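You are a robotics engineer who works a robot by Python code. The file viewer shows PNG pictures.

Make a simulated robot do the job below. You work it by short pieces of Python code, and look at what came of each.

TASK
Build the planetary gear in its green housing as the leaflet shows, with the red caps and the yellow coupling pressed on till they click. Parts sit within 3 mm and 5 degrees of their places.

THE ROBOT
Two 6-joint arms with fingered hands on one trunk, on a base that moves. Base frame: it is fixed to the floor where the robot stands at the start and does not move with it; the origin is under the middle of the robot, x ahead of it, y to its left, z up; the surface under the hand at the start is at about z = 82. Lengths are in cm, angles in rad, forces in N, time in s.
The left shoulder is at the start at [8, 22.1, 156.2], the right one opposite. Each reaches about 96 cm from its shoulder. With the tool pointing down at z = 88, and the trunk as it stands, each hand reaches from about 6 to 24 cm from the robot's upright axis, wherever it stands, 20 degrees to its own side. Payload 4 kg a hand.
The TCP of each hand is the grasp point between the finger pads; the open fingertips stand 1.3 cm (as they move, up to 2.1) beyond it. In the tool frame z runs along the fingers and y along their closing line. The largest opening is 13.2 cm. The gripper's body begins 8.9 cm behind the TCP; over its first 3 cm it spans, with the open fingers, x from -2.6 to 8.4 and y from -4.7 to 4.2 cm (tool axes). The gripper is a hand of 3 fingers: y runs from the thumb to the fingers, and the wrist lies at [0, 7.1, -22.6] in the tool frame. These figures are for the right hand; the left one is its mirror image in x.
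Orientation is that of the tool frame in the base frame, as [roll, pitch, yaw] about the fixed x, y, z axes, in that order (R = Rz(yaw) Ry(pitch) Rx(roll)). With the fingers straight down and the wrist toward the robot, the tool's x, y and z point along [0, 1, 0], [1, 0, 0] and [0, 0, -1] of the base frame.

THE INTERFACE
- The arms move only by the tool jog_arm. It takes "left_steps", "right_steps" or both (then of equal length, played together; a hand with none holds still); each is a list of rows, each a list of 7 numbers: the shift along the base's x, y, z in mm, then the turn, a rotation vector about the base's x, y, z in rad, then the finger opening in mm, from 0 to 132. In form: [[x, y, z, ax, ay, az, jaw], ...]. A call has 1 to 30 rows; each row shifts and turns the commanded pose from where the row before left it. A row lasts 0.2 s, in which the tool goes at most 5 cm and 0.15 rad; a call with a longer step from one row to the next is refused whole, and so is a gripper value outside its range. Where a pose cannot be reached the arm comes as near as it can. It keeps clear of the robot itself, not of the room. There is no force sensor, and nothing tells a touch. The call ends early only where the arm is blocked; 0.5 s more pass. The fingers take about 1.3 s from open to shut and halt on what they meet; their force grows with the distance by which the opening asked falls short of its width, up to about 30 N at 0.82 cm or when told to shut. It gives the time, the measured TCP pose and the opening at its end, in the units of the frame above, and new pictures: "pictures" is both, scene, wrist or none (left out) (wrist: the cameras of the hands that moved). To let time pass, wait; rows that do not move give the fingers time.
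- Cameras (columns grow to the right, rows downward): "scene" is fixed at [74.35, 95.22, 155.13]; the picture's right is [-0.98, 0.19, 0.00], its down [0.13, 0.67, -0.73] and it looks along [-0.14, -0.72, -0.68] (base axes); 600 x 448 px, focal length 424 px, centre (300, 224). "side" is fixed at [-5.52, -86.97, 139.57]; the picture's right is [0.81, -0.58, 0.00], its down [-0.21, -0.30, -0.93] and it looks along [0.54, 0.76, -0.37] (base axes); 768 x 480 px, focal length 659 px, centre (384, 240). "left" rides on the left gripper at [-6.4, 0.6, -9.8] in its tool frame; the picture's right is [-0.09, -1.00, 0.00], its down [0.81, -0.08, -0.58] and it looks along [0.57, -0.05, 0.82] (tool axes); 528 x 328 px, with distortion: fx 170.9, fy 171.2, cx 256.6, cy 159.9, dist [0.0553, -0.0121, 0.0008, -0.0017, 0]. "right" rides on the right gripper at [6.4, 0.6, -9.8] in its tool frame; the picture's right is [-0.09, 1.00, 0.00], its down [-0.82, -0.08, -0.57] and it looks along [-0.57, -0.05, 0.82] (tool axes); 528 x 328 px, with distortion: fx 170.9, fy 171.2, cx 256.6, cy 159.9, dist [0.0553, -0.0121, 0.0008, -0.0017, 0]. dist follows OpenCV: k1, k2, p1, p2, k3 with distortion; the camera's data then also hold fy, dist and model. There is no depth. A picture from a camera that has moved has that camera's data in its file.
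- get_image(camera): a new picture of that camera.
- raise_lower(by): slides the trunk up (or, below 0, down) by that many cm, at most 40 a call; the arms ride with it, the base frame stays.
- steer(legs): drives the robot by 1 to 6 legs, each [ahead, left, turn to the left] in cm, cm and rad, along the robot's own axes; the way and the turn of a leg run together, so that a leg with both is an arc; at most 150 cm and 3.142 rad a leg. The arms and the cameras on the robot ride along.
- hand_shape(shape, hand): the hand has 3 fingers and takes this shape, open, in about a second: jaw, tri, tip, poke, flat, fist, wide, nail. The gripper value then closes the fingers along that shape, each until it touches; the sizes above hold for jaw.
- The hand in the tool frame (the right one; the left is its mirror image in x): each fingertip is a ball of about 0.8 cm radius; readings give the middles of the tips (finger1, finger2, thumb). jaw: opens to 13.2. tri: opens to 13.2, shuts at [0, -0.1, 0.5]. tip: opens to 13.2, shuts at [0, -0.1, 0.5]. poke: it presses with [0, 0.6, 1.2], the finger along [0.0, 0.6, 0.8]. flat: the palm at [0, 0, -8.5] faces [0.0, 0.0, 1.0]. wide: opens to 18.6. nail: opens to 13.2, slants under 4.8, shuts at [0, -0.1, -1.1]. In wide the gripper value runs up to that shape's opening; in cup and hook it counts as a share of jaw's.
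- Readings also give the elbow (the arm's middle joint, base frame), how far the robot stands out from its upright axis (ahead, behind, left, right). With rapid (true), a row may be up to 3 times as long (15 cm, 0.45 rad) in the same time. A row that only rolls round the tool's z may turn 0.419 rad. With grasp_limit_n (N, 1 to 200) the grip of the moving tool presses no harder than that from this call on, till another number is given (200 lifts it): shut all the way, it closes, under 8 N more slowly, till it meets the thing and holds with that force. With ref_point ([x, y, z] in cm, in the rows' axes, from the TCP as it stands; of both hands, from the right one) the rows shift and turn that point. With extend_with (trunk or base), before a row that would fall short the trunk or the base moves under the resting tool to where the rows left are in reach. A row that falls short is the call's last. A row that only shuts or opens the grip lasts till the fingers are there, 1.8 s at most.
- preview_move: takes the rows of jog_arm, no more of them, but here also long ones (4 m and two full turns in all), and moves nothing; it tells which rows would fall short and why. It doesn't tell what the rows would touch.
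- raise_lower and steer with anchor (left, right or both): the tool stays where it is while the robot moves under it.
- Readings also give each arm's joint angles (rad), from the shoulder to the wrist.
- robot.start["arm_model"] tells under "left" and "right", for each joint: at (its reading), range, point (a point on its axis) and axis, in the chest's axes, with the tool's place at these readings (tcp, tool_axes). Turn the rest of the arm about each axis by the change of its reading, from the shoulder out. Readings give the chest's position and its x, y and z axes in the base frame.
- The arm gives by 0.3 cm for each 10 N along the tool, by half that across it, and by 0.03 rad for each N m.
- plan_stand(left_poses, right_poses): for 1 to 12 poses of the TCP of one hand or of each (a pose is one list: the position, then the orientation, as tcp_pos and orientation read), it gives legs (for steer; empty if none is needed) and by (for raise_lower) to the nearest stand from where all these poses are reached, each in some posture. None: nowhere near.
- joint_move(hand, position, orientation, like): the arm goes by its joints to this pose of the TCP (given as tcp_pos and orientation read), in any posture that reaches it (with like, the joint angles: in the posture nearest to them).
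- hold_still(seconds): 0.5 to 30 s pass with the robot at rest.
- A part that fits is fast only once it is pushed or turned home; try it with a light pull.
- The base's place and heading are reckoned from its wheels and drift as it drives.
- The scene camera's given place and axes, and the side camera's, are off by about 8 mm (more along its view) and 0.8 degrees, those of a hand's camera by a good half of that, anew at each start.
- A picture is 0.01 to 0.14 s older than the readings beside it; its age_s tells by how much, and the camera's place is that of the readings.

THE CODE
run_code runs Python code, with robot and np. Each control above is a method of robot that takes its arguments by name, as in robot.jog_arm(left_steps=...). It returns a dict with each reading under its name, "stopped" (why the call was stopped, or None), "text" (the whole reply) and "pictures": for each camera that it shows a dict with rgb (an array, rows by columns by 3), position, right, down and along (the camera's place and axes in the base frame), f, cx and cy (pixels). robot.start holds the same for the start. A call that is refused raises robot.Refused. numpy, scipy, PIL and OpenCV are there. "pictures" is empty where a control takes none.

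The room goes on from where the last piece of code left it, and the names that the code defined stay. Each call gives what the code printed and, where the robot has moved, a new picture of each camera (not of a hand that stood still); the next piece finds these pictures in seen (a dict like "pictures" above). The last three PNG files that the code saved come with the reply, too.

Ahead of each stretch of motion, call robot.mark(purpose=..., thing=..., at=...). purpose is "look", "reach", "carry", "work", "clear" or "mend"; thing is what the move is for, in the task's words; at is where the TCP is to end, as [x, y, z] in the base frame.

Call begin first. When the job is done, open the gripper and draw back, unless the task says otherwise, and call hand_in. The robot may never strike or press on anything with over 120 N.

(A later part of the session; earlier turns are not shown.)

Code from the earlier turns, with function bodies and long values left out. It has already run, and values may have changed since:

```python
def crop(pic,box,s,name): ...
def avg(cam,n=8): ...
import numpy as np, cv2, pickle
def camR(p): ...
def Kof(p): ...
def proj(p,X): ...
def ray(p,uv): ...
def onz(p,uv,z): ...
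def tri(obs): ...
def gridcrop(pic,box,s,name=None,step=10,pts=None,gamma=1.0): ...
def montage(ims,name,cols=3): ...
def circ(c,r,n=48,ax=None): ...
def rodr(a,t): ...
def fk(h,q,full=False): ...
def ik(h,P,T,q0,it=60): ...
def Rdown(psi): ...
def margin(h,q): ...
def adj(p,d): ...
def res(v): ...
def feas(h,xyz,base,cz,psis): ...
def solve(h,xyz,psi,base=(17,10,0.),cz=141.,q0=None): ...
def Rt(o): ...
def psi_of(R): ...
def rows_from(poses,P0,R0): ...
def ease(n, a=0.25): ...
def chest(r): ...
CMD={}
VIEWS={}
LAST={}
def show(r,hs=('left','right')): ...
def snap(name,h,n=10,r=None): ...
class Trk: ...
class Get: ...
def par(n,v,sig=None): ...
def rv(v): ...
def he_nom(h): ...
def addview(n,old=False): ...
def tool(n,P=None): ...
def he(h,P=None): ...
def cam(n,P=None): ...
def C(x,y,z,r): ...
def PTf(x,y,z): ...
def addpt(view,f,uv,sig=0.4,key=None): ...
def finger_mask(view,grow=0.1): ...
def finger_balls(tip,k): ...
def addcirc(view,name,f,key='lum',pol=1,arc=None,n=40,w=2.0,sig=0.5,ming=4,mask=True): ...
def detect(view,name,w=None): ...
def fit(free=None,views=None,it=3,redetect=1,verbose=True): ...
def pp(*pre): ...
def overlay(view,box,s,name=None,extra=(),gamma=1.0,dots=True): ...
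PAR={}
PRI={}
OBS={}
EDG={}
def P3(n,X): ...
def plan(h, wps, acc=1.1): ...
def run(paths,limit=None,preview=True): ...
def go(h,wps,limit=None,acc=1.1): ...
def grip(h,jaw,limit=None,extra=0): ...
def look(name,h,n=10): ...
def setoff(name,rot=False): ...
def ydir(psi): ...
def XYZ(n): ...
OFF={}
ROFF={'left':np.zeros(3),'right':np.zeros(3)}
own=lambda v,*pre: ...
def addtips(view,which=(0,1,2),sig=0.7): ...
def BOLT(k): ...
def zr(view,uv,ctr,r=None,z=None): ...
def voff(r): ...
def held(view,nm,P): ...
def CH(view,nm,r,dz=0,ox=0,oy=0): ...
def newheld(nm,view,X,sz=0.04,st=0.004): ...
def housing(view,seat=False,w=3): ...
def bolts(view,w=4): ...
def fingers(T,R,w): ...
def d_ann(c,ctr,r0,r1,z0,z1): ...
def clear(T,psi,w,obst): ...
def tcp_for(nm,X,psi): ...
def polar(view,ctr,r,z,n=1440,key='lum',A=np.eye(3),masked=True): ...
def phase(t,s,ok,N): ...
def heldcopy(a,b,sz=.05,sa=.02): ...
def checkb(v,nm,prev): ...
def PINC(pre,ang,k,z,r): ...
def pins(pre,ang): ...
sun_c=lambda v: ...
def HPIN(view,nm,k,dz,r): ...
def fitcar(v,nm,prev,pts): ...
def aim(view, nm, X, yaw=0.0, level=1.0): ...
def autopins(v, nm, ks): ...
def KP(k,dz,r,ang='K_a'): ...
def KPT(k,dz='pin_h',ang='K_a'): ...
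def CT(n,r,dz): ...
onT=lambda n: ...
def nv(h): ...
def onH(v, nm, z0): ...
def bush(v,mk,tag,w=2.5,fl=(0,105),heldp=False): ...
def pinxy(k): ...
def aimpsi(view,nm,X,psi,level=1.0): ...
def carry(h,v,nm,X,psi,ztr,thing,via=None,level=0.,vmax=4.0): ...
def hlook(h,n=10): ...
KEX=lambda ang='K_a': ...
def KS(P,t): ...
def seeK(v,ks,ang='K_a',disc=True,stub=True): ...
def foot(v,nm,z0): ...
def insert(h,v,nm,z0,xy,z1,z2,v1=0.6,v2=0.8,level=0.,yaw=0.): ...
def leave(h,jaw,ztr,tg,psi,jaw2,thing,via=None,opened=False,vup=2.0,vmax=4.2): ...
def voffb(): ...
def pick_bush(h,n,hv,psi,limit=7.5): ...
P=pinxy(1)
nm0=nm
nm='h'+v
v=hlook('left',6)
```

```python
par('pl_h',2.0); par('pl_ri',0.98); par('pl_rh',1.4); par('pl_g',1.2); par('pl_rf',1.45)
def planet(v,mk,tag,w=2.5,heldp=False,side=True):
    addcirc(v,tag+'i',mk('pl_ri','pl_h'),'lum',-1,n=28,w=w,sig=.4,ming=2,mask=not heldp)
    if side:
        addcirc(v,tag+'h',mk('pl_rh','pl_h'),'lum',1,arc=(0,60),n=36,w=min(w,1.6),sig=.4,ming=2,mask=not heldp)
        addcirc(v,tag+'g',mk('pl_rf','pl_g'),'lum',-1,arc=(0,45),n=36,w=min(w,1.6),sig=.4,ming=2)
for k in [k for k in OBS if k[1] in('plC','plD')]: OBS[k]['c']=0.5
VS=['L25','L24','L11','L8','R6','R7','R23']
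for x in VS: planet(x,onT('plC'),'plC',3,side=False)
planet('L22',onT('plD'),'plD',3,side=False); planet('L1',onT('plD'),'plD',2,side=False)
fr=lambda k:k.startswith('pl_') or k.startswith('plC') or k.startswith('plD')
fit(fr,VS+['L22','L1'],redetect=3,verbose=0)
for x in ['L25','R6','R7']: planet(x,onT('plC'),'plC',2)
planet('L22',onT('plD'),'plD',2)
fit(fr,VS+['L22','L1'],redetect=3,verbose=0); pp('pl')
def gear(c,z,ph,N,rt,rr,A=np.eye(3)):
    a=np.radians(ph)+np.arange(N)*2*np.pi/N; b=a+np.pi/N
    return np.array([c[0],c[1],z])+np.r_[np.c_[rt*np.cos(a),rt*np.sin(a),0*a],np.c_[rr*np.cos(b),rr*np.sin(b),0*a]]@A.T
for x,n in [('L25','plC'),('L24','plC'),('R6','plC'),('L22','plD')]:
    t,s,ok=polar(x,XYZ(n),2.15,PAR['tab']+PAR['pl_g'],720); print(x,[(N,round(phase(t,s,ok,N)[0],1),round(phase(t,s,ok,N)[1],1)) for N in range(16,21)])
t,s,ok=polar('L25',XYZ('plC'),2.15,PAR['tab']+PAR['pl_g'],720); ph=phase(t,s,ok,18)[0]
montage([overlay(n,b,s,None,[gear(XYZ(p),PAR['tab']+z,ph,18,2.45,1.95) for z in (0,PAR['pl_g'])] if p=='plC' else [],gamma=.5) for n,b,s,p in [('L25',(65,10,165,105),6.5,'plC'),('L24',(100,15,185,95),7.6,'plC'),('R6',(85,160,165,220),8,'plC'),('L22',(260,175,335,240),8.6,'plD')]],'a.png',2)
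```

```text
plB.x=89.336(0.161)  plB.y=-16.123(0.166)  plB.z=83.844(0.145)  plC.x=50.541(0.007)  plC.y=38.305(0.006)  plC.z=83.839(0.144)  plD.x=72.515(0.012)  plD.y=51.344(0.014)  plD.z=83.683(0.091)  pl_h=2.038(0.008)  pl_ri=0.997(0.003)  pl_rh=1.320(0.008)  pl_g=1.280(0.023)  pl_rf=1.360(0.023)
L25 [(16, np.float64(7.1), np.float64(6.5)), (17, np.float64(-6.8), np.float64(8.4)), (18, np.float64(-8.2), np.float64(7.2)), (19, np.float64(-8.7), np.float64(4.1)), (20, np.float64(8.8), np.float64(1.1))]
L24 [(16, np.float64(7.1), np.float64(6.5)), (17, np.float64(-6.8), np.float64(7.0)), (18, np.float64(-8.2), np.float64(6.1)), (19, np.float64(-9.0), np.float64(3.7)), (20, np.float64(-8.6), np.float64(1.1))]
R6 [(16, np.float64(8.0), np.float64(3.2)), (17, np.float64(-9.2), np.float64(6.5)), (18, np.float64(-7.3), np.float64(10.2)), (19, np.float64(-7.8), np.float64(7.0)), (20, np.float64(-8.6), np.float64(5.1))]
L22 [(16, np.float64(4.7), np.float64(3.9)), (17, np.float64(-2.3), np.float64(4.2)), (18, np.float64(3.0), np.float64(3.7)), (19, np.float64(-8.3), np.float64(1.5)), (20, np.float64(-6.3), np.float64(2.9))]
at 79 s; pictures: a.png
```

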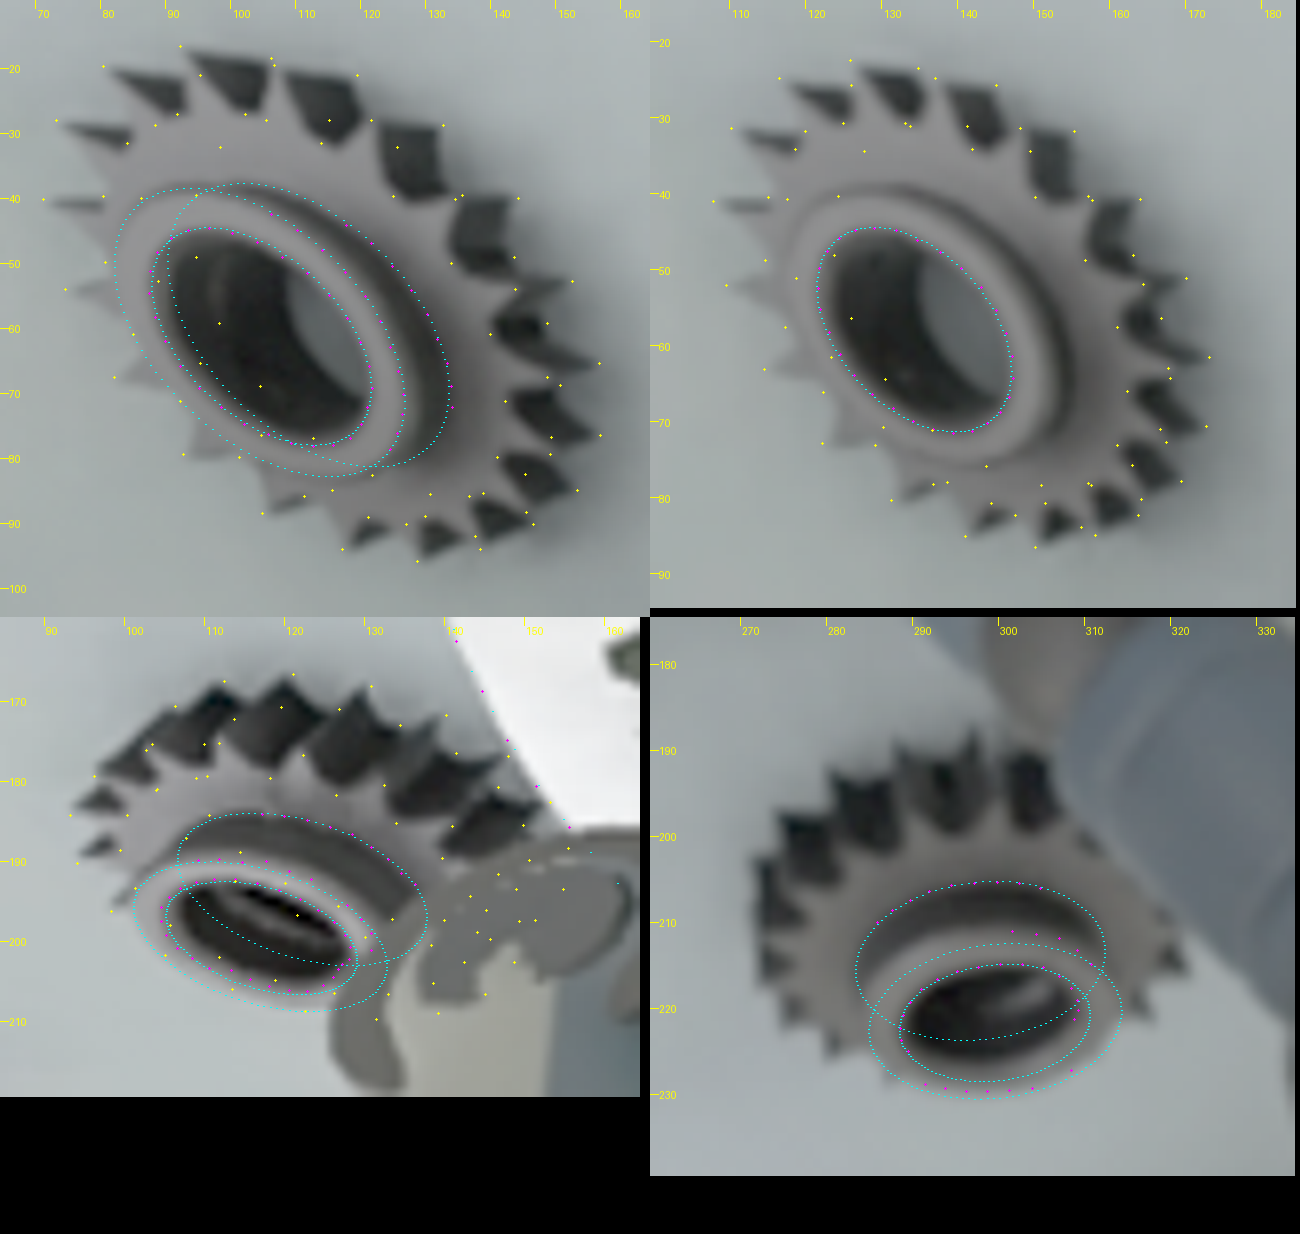

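```python
tg=np.array([PAR['plD.x'],PAR['plD.y'],92.5])-0.2*ydir(145)
leave('left',23,93.5,tg,145,60,'brass bushing',via=(60,44,94)); vD=nv('left'); look(vD,'left')
S6={c:avg(c,3) for c in ['scene']}
vA=nv('right'); look(vA,'right')
ROFF['right']=np.radians([-0.1,0.1,0.2])
v,nm=pick_bush('right','bushA',vA,-120)
gridcrop(S6['scene'],(290,195,375,270),9,'b.png')
```

```text
rows 19 t 85.2 stopped None chest [16.85, 10.25, 141.04]
  left [72.59, 51.19, 92.48] vs aim [-0.09 -0.04 -0.02] tilt [-0.22 -0.05] psi 144.8 w 5.91 tips [[-1.21, 3.71, 0.73], [1.26, 3.68, 0.53], [-0.04, -3.88, 0.43]]
R26 tool [ 47.686 -18.344  87.732] psi -119.77 tilt [ 0.28 -0.13] OFF [0.296 0.231 0.025] rot off [-0.22 -0.03  0.41]
[ 47.82  -18.399  84.12 ]
rows 5 t 86.8 stopped None chest [16.85, 10.25, 141.04]
  right [47.86, -18.51, 84.18] vs aim [ 0.04 -0.11  0.06] tilt [ 0.15 -0.19] psi -120.2 w 3.32 tips [[1.25, 2.65, 0.61], [-1.23, 2.51, 0.54], [-0.05, -2.67, 0.4]]
R27 tool [ 47.897 -18.507  84.079] psi -120.19 tilt [ 0.18 -0.17] OFF [ 0.373  0.124 -0.016] rot off [-0.27 -0.08  0.01]
miss [ 0.077 -0.107 -0.041]
rows 1 t 88.5 stopped None chest [16.85, 10.27, 141.04]
  right [47.84, -18.53, 84.19] vs aim [-0.06 -0.02  0.11] tilt [ 0.05 -0.14] psi -120.2 w 0.52 tips [[1.2, 1.09, 0.55], [-1.15, 1.32, 0.67], [-0.03, -1.35, 0.54]]
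hR28.x=-0.093(0.019)  hR28.y=0.288(0.010)  hR28.z=0.559(0.026)  hR28.a=0.026(0.011)  hR28.b=0.005(0.011)
at 88 s; pictures: scene, right, left, side, a.png, b.png
```

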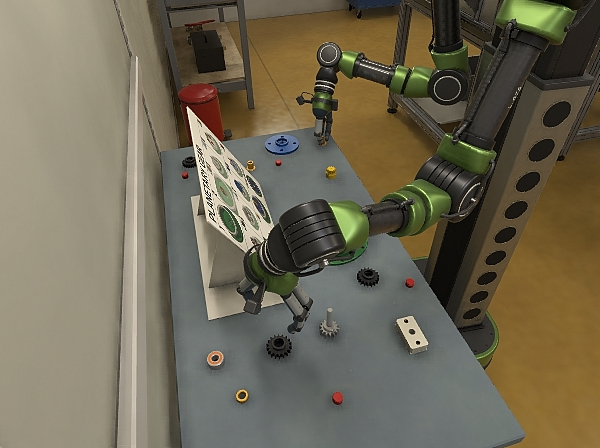

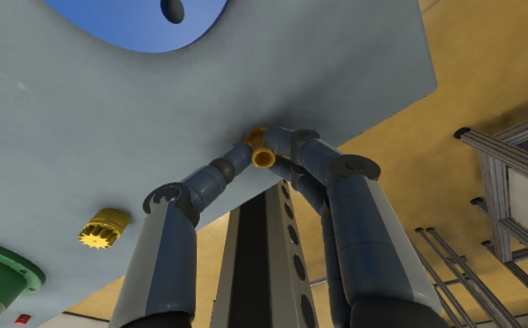

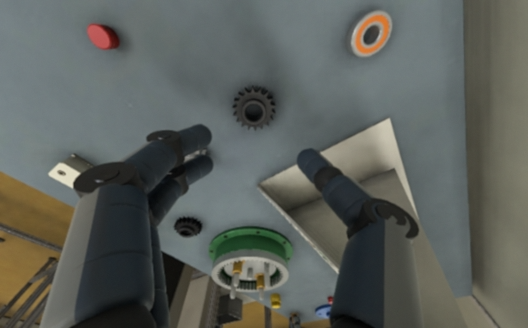

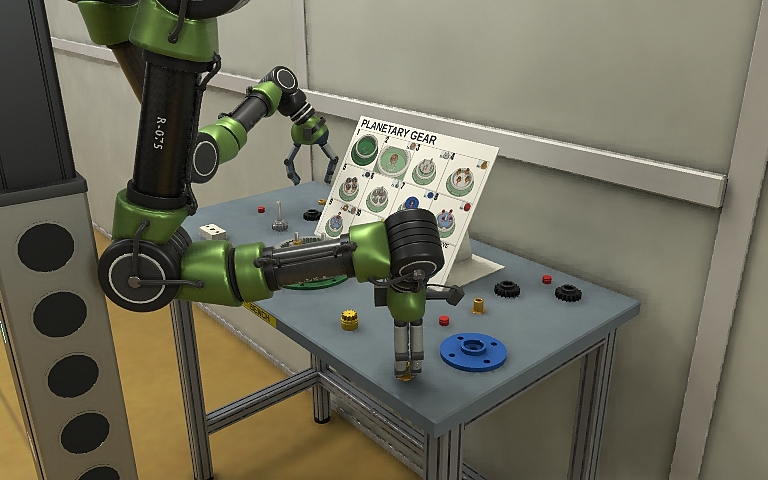

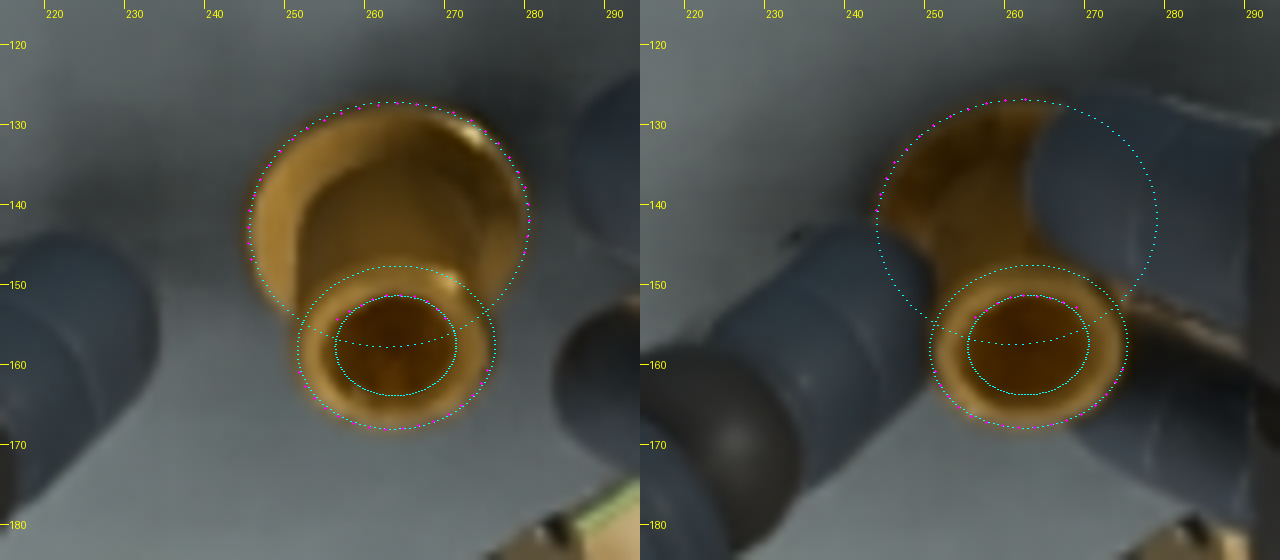

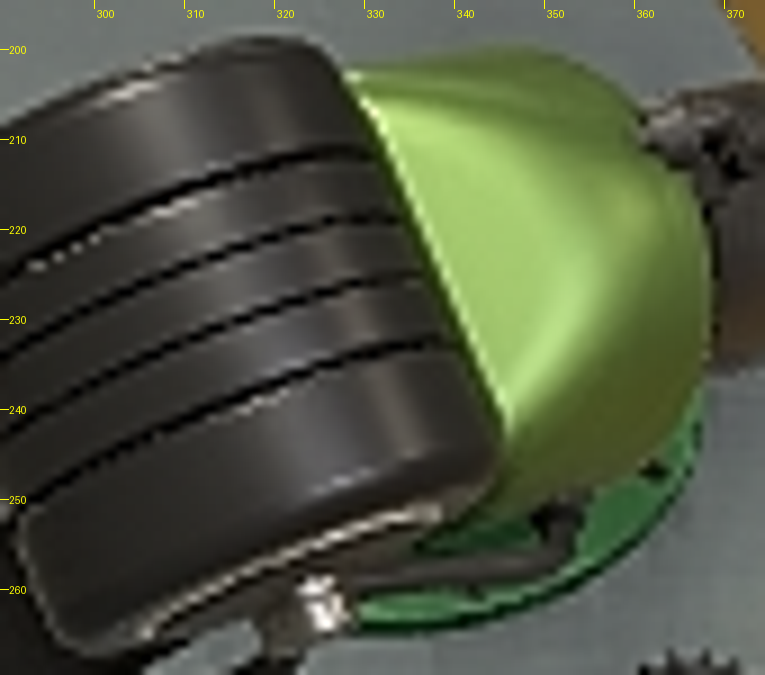

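```python
P=pinxy(2)
carry('right',v,nm,[P[0],P[1],P[2]+0.8+1.6],-85,93.5,'brass bushing')
def bush_hover(h,nm0,k,ks):
    v=hlook(h); nm='h'+v; heldcopy(nm0,nm,0.03,0.015); bush(v,onH(v,nm,1.6),'hb',heldp=True); fit(own(nm),[v],redetect=3,verbose=0); pp(nm)
    for k2 in [q for q in OBS if q[0]!=v and (q[1].startswith('pt') or q[1] in('p0','p1','stub')) and q[0] not in('L0','L1','Ls')]: OBS.pop(k2); EDG.pop(k2,None)
    PRI['K.x']=(PAR['K.x'],0.04); PRI['K.y']=(PAR['K.y'],0.04); PRI['K_a']=(PAR['K_a'],0.03)
    seeK(v,ks); fit(own(v,'K.x','K.y','K_a'),[v],redetect=3,verbose=1); pp('K'); setoff(v)
    print('foot - pin',foot(v,nm,1.6)-pinxy(k))
    u=proj(cam(v),XYZ('K')+[0,0,2])[0].astype(int)
    overlay(v,(u[0]-85,u[1]-75,u[0]+85,u[1]+70),7,'a.png',KEX(),dots=True); return v,nm
v,nm=bush_hover('right',nm,2,[0,1,3])
```

```text
rows 21 t 93.2 stopped None chest [16.83, 10.4, 141.08]
  right [51.46, 23.87, 92.49] vs aim [-0.11  0.04  0.1 ] tilt [-0.07  0.14] psi -85.2 w 0.58 tips [[1.25, 1.06, 0.44], [-1.23, 1.22, 0.54], [0.01, -1.39, 0.41]]
R29 tool [51.514 24.    92.53 ] psi -85.21 tilt [-0.03  0.2 ] OFF [0.316 0.297 0.121] rot off [ 0.06  0.05 -0.2 ]
hR29.x=-0.060(0.019)  hR29.y=0.282(0.010)  hR29.z=0.538(0.026)  hR29.a=0.037(0.009)  hR29.b=0.035(0.010)
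('R29', 'pt3') 15 med 0.29 mean -0.01
K.x=55.482(0.016)  K.y=23.881(0.010)  K.z=85.423(0.021)  K_a=0.087(0.002)
R29 tool [51.524 23.995 92.534] psi -85.21 tilt [-0.07  0.22] OFF [0.326 0.291 0.124] rot off [ 0.08  0.09 -0.21]
foot - pin [0.053 0.248 0.962]
at 93 s; pictures: scene, right, side, a.png
```

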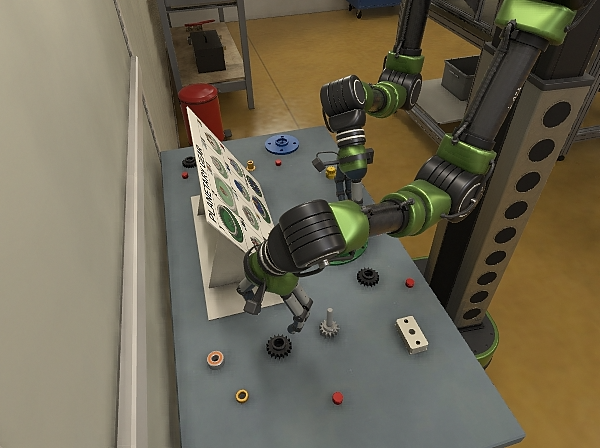

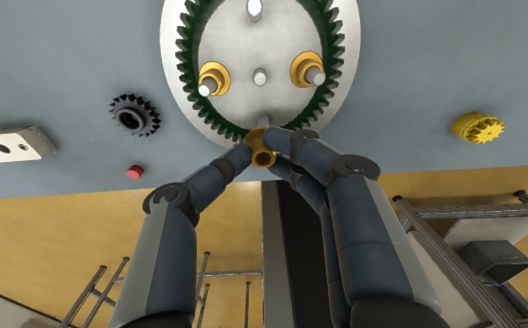

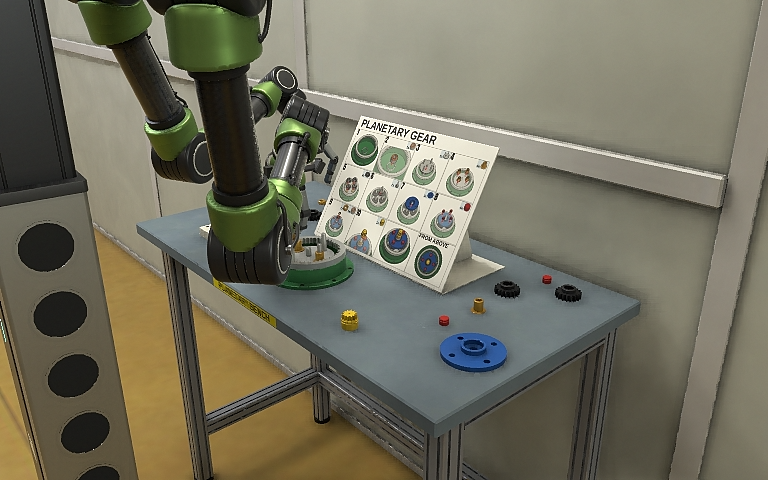

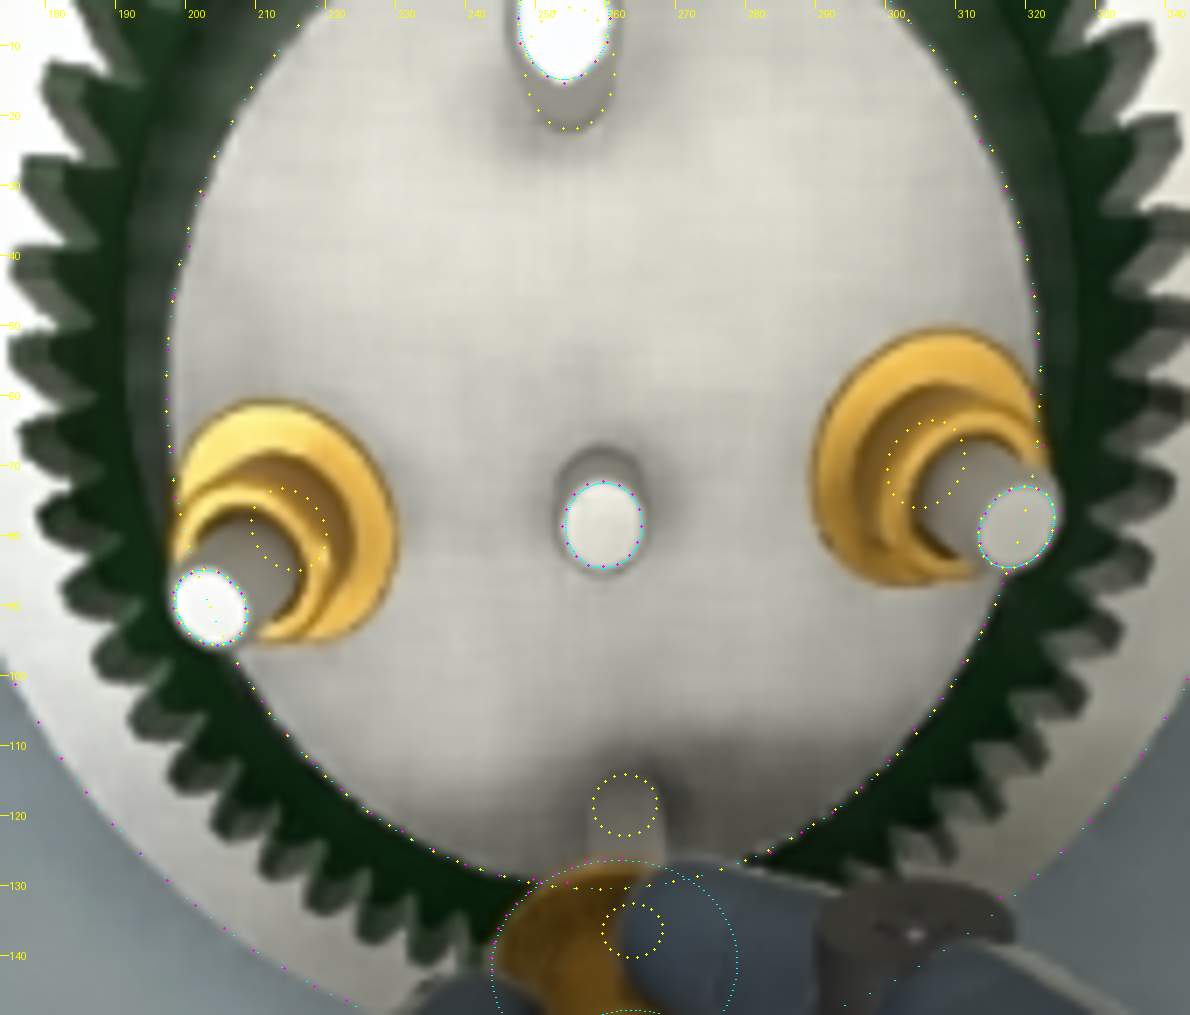

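```python
def blend(nm,nm0,w=0.7):
    for k in 'xyzab': PAR[nm+'.'+k]=(1-w)*PAR[nm+'.'+k]+w*PAR[nm0+'.'+k]
blend(nm,'hR28'); print(foot(v,nm,1.6)-pinxy(2))
e=insert('right',v,nm,1.6,pinxy(2),pinxy(2)[2]+0.35,86.3,v1=.5)
v=hlook('right',4)
gridcrop(VIEWS[v],(190,60,340,200),6,'a.png')
```

```text
[-0.002  0.227  0.946]
rows 6 t 95.0 stopped None chest [16.84, 10.4, 141.08]
  right [51.47, 23.62, 88.44] vs aim [-0.06 -0.15 -0.01] tilt [0.04 0.15] psi -85.2 w 0.58 tips [[1.25, 1.06, 0.44], [-1.23, 1.22, 0.54], [0.01, -1.39, 0.41]]
R30 tool [51.502 23.697 88.439] psi -85.17 tilt [0.02 0.22] OFF [0.302 0.221 0.109] rot off [ 0.08  0.   -0.16]
at 95 s; pictures: scene, right, side, a.png
```

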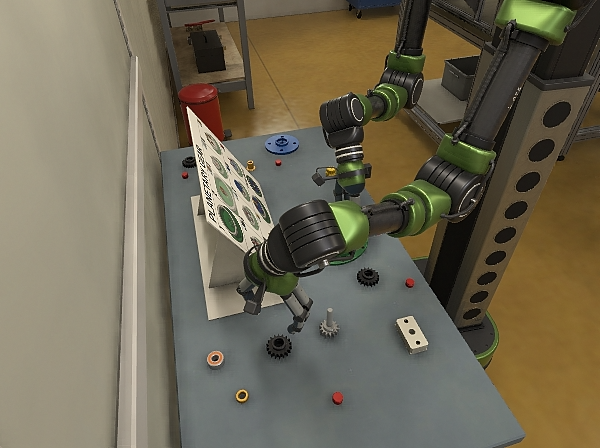

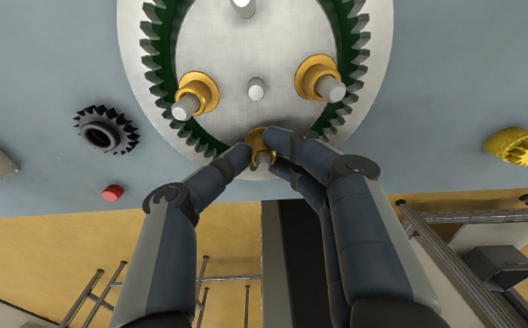

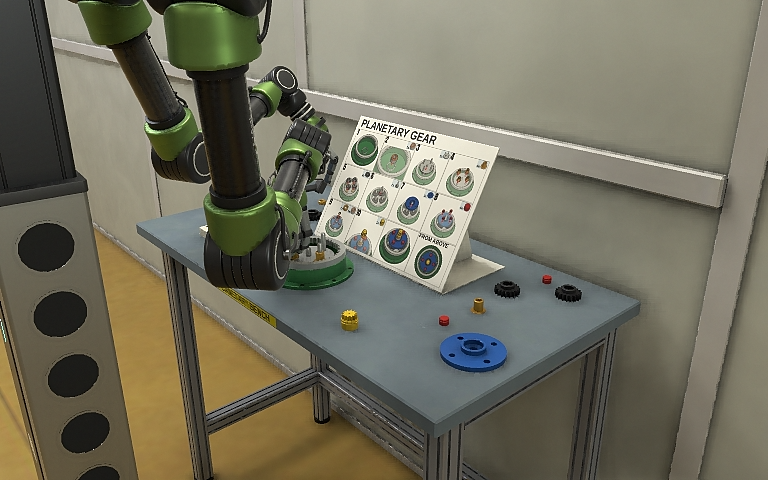

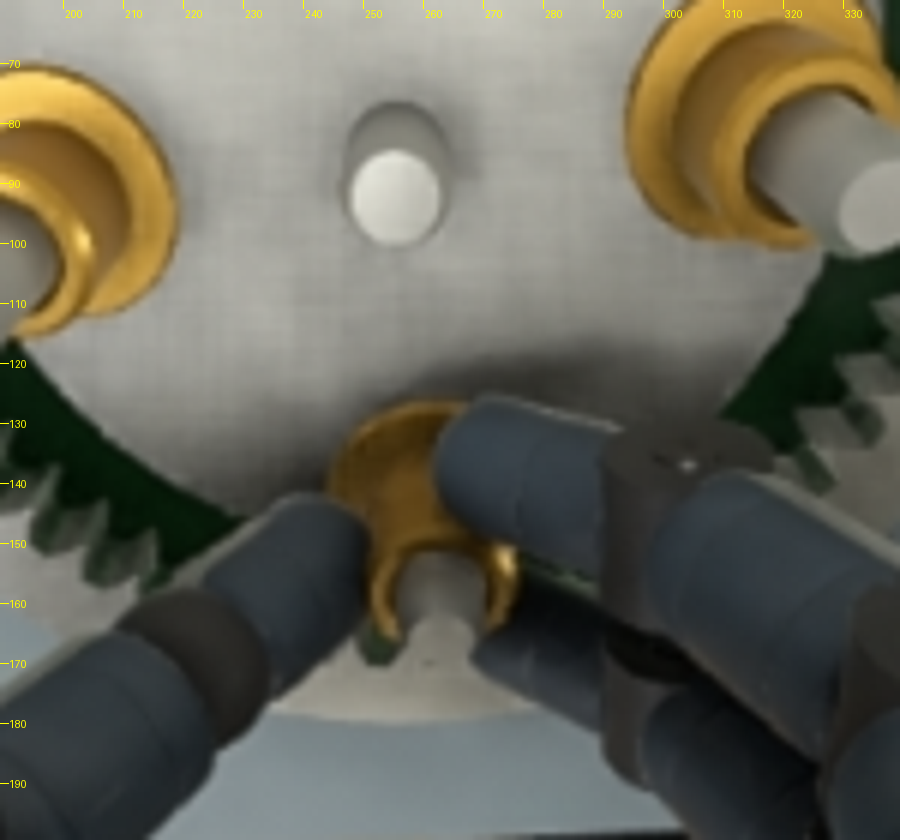

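```python
b=XYZ('bushC'); tg=np.array([b[0],b[1],87.8])-0.42*ydir(-125)
leave('right',23,93.2,tg,-125,36,'brass bushing',via=(60,0,93.5)); vA=nv('right'); look(vA,'right')
for k in [k for k in OBS if k[1]=='bushC']: OBS[k]['c']=0.5
ROFF['right']=np.radians([-0.1,0.1,0.1])
v,nm=pick_bush('right','bushC',vA,-125)
```

```text
rows 21 t 100.5 stopped None chest [17.0, 10.27, 140.98]
  right [71.86, -9.89, 87.76] vs aim [ 0.12 -0.33 -0.04] tilt [-0.26 -0.28] psi -125.0 w 3.56 tips [[1.23, 2.65, 0.62], [-1.14, 2.64, 0.52], [0.02, -2.7, 0.43]]
R31 tool [71.755 -9.842 87.723] psi -124.95 tilt [-0.27 -0.3 ] OFF [ 0.313 -0.063  0.032] rot off [-0.4   0.37  0.25]
[71.799 -9.675 84.12 ]
rows 5 t 102.0 stopped None chest [16.99, 10.27, 140.98]
  right [71.84, -9.46, 84.32] vs aim [0.04 0.21 0.2 ] tilt [-0.21 -0.1 ] psi -125.0 w 3.56 tips [[1.23, 2.65, 0.62], [-1.14, 2.64, 0.52], [0.02, -2.7, 0.43]]
R32 tool [71.795 -9.636 84.232] psi -124.99 tilt [-0.2  -0.15] OFF [ 0.309 -0.024  0.144] rot off [-0.25  0.3   0.11]
miss [-0.004  0.039  0.112]
rows 1 t 103.6 stopped None chest [17.0, 10.27, 140.97]
  right [71.84, -9.44, 84.29] vs aim [0.04 0.2  0.06] tilt [-0.21 -0.1 ] psi -125.0 w 0.98 tips [[1.16, 1.02, 0.47], [-1.2, 1.03, 0.52], [-0.01, -1.45, 0.36]]
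('R33', 'hbi') 9 med 0.26 mean -0.26
hR33.x=-0.083(0.019)  hR33.y=0.142(0.010)  hR33.z=0.697(0.027)  hR33.a=0.038(0.010)  hR33.b=-0.002(0.010)
at 104 s; pictures: scene, right, side, a.png
```

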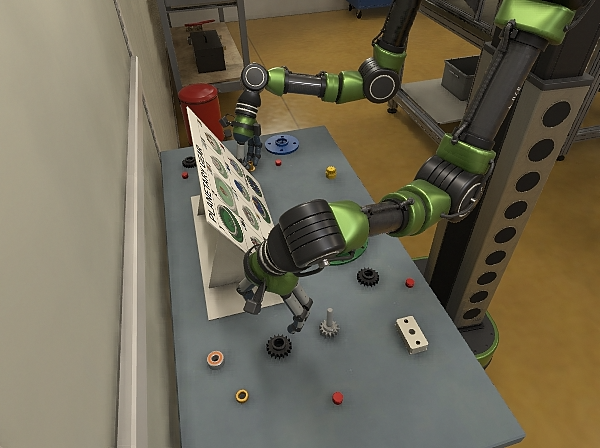

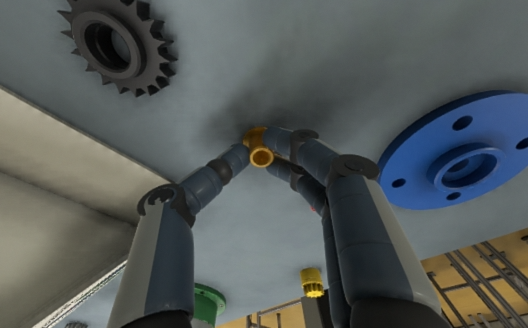

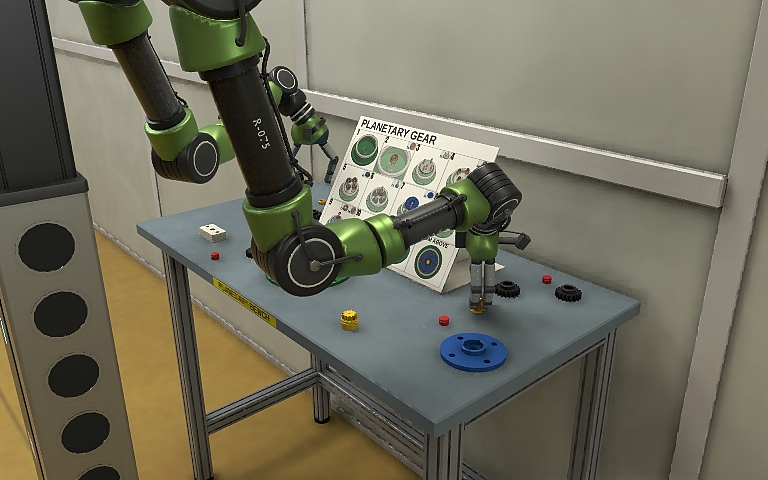

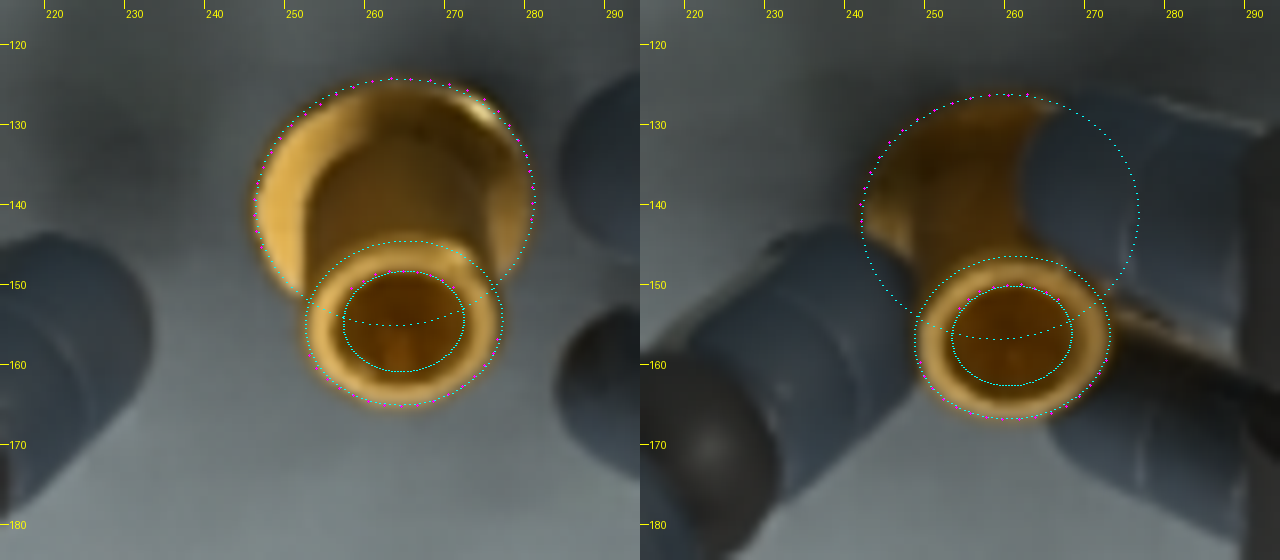

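```python
P=pinxy(0); nm0=nm
carry('right',v,nm,[P[0],P[1],P[2]+0.8+1.6],-95,93.6,'brass bushing',via=(60,-1))
v,nm=bush_hover('right',nm,0,[1,2,3])
```

```text
rows 20 t 108.2 stopped None chest [17.01, 10.43, 141.08]
  right [59.67, 24.56, 92.46] vs aim [ 0.09  0.19 -0.07] tilt [-0.05  0.1 ] psi -95.3 w 0.95 tips [[1.21, 0.97, 0.48], [-1.2, 1.03, 0.52], [-0.08, -1.33, 0.38]]
R34 tool [59.613 24.596 92.535] psi -95.23 tilt [-0.13  0.11] OFF [0.344 0.207 0.148] rot off [-0.03  0.17 -0.13]
hR34.x=-0.057(0.018)  hR34.y=0.138(0.010)  hR34.z=0.675(0.026)  hR34.a=0.047(0.009)  hR34.b=0.004(0.009)
('R34', 'bh0') 10 med 0.33 mean 0.33
('R34', 'pt2') 14 med 0.29 mean -0.09
K.x=55.458(0.018)  K.y=23.861(0.015)  K.z=85.423(0.021)  K_a=0.108(0.005)
R34 tool [59.614 24.596 92.522] psi -95.24 tilt [-0.15  0.12] OFF [0.345 0.206 0.135] rot off [-0.02  0.19 -0.13]
foot - pin [0.103 0.249 0.814]
at 108 s; pictures: scene, right, side, a.png
```

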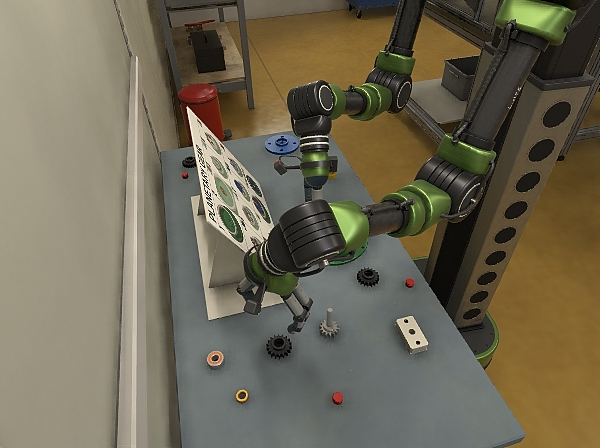

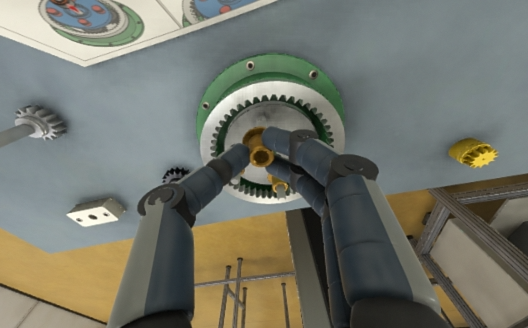

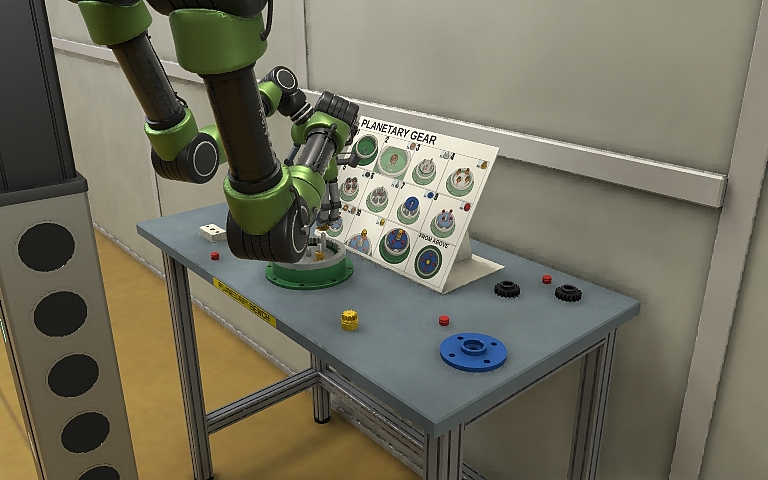

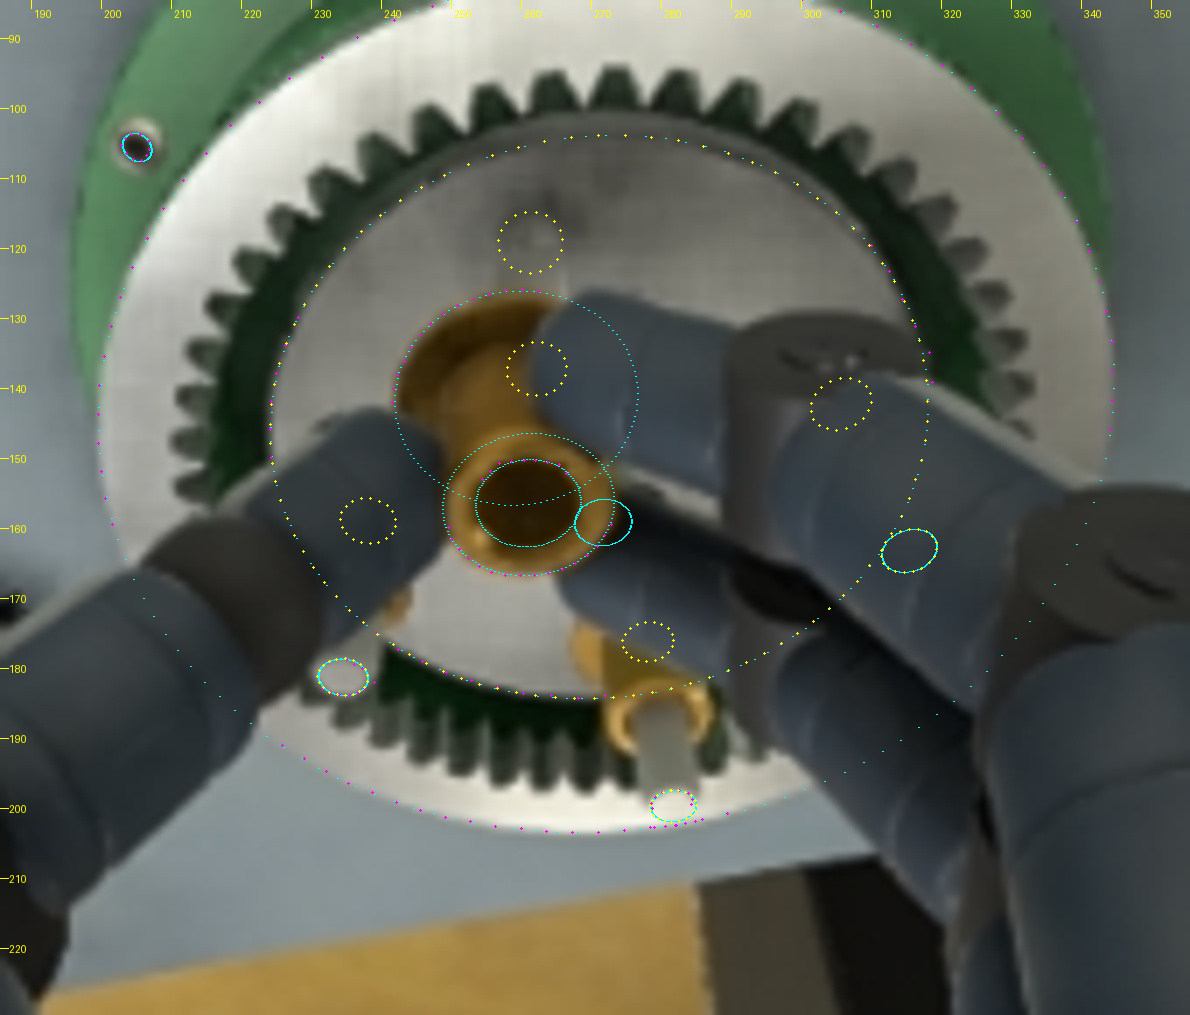

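```python
blend(nm,nm0,0.5); print(foot(v,nm,1.6)-pinxy(0))
e=insert('right',v,nm,1.6,pinxy(0),pinxy(0)[2]+0.3,86.2,v1=.5,level=0.6)
v=hlook('right',4)
gridcrop(VIEWS[v],(190,90,350,230),6,'a.png')
```

```text
[0.084 0.242 0.803]
rows 7 t 110.0 stopped None chest [17.01, 10.43, 141.08]
  right [59.52, 24.34, 88.55] vs aim [-0.01 -0.07  0.07] tilt [ 0.1  -1.54] psi -94.8 w 0.96 tips [[1.21, 0.97, 0.48], [-1.2, 1.03, 0.52], [-0.08, -1.33, 0.38]]
R35 tool [59.567 24.395 88.516] psi -94.86 tilt [ 0.05 -1.47] OFF [0.379 0.187 0.169] rot off [-0.09 -0.09  0.25]
at 110 s; pictures: scene, right, side, a.png
```

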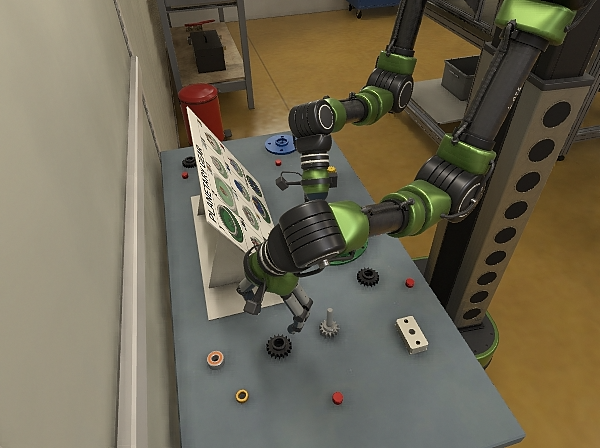

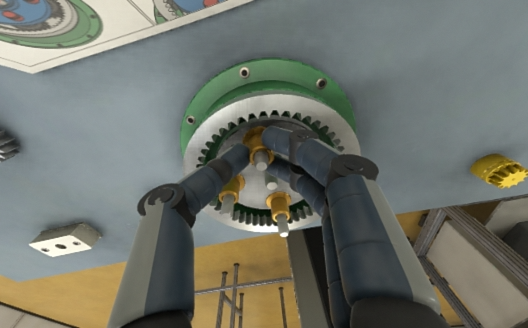

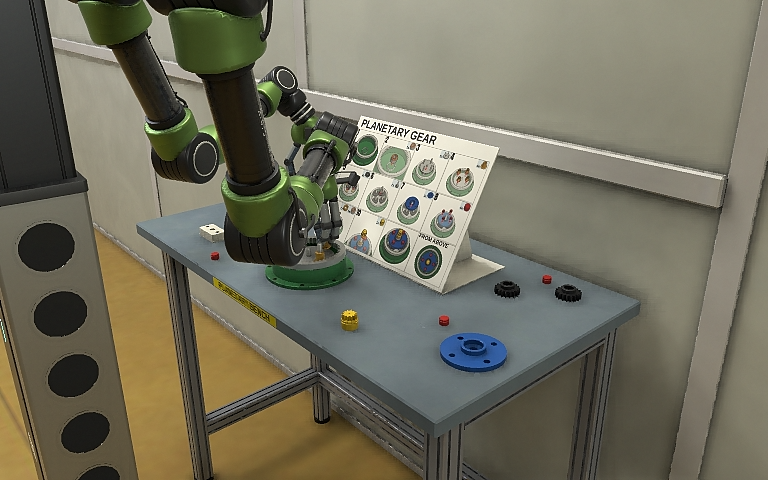

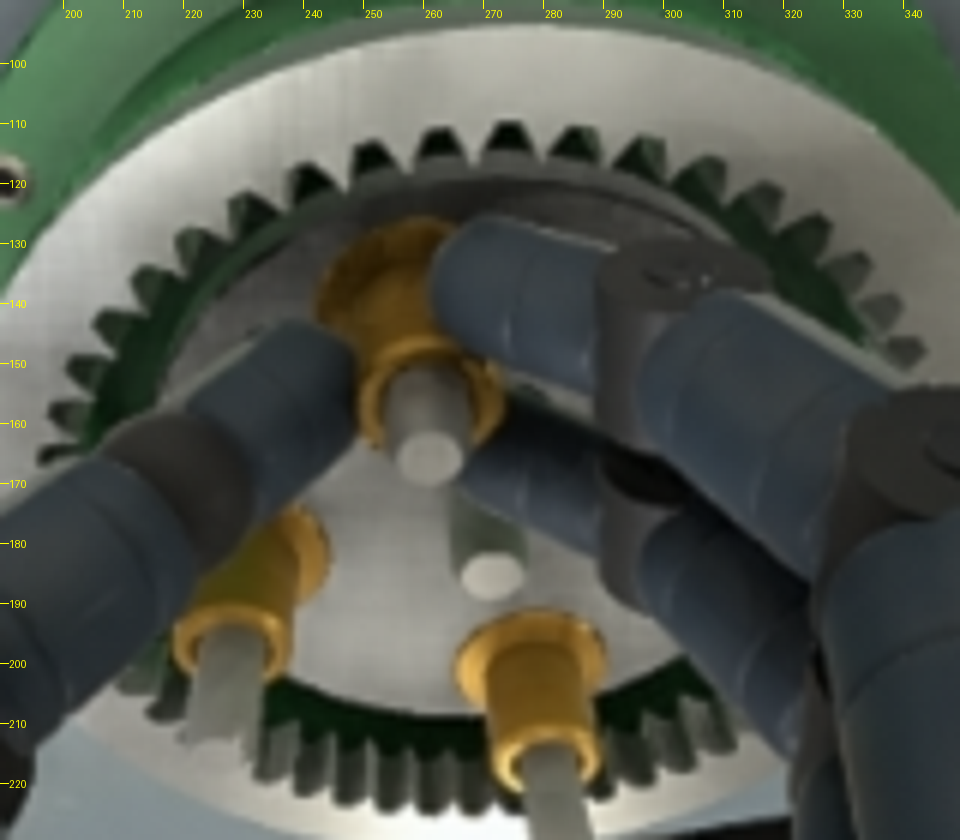

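```python
def leave(h,jaw,ztr,tg,psi,jaw2,thing,via=None,opened=False,vup=2.0,vmax=4.2):
    robot.mark(purpose='clear',thing=thing,at=list(map(float,tg)))
    P,R,j=CMD[h]; t0=P+OFF[h]; pre=[] if opened else [(P,R,jaw)]
    save=CMD[h]; CMD[h]=[P,R,jaw]
    W=[dict(p=[t0[0],t0[1],ztr],v=vup,r=1.8,r2=4)]
    if via is not None: W.append(dict(p=[via[0],via[1],max(ztr,via[2])],psi=(psi+psi_of(R))/2,jaw=(jaw+jaw2)/2,v=vmax,r=8))
    if tg[2]<ztr-1.5: W+=[dict(p=[tg[0],tg[1],ztr],psi=psi,jaw=jaw2,v=vmax,r=4),dict(p=tg,v=2)]
    else: W+=[dict(p=tg,psi=psi,jaw=jaw2,v=vmax)]
    rest=plan(h,W); CMD[h]=save
    return run({h:pre+rest})
tg=np.array([PAR['plB.x'],PAR['plB.y'],92.0])-0.2*ydir(-135)
leave('right',23,93.2,tg,-135,60,'brass bushing',via=(61,-8,93.5)); vB=nv('right'); look(vB,'right')
planet(vD,onT('plD'),'plD',3,side=False); housing(vD); addcirc(vD,'b2o',CT('bear2','bear_o','bear_h'),'orange',1,n=24,w=3)
for n in ['plDi','plDh','plDg']: OBS.pop(('L22',n),None); EDG.pop(('L22',n),None)
fit(own(vD,'plD'),[vD,'L1'],redetect=3); pp('plD'); setoff(vD)
robot.mark(purpose='reach',thing='planet gear',at=[PAR['plD.x'],PAR['plD.y'],84])
r=robot.hand_shape(shape='nail',hand='left'); LAST['r']=r; print(r['left_shape'],r['left_width'],r['left_fingertips']); CMD['left'][2]=132
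tg=np.array([PAR['plD.x'],PAR['plD.y'],87.6])-0.2*ydir(145)
P,R,j=CMD['left']; path=plan('left',[dict(p=tg,psi=145,jaw=38,v=0.9)])
path=[(p,R_,max(38,132-19*(i+1))) for i,(p,R_,j) in enumerate(path)]
r=run({'left':path}); vD2=nv('left'); look(vD2,'left')
gridcrop(VIEWS[vD2],(150,80,360,220),6,'a.png',gamma=.6)
```

```text
rows 24 t 116.1 stopped None chest [17.29, 10.32, 141.05]
  right [89.44, -16.19, 91.82] vs aim [-0.04 -0.21 -0.18] tilt [-0.02 -0.02] psi -134.7 w 5.83 tips [[1.2, 3.67, 0.62], [-1.21, 3.71, 0.48], [-0.04, -3.74, 0.45]]
('L1', 'tip1') 14 med 0.25 mean -0.23
('L1', 'b2o') 18 med 0.43 mean -0.43
('L1', 'plDi') 26 med 0.73 mean 0.11
plD.x=72.539(0.017)  plD.y=51.464(0.013)  plD.z=83.578(0.085)
L26 tool [72.625 51.205 92.572] psi 144.77 tilt [-0.14 -0.08] OFF [0.253 0.198 0.128] rot off [ 0.02  0.19 -0.18]
nail 13.14 [[-1.17, 7.26, 0.6], [1.18, 7.24, 0.64], [-0.05, -7.45, 0.48]]
rows 6 t 118.8 stopped None chest [17.28, 10.32, 141.05]
  left [72.75, 51.29, 87.72] vs aim [ 0.05 -0.06  0.12] tilt [-0.22 -0.05] psi 144.8 w 4.24 tips [[-1.16, 3.02, -1.07], [1.21, 2.93, -1.03], [0.08, -3.1, -1.14]]
at 119 s; pictures: scene, right, left, side, a.png
```

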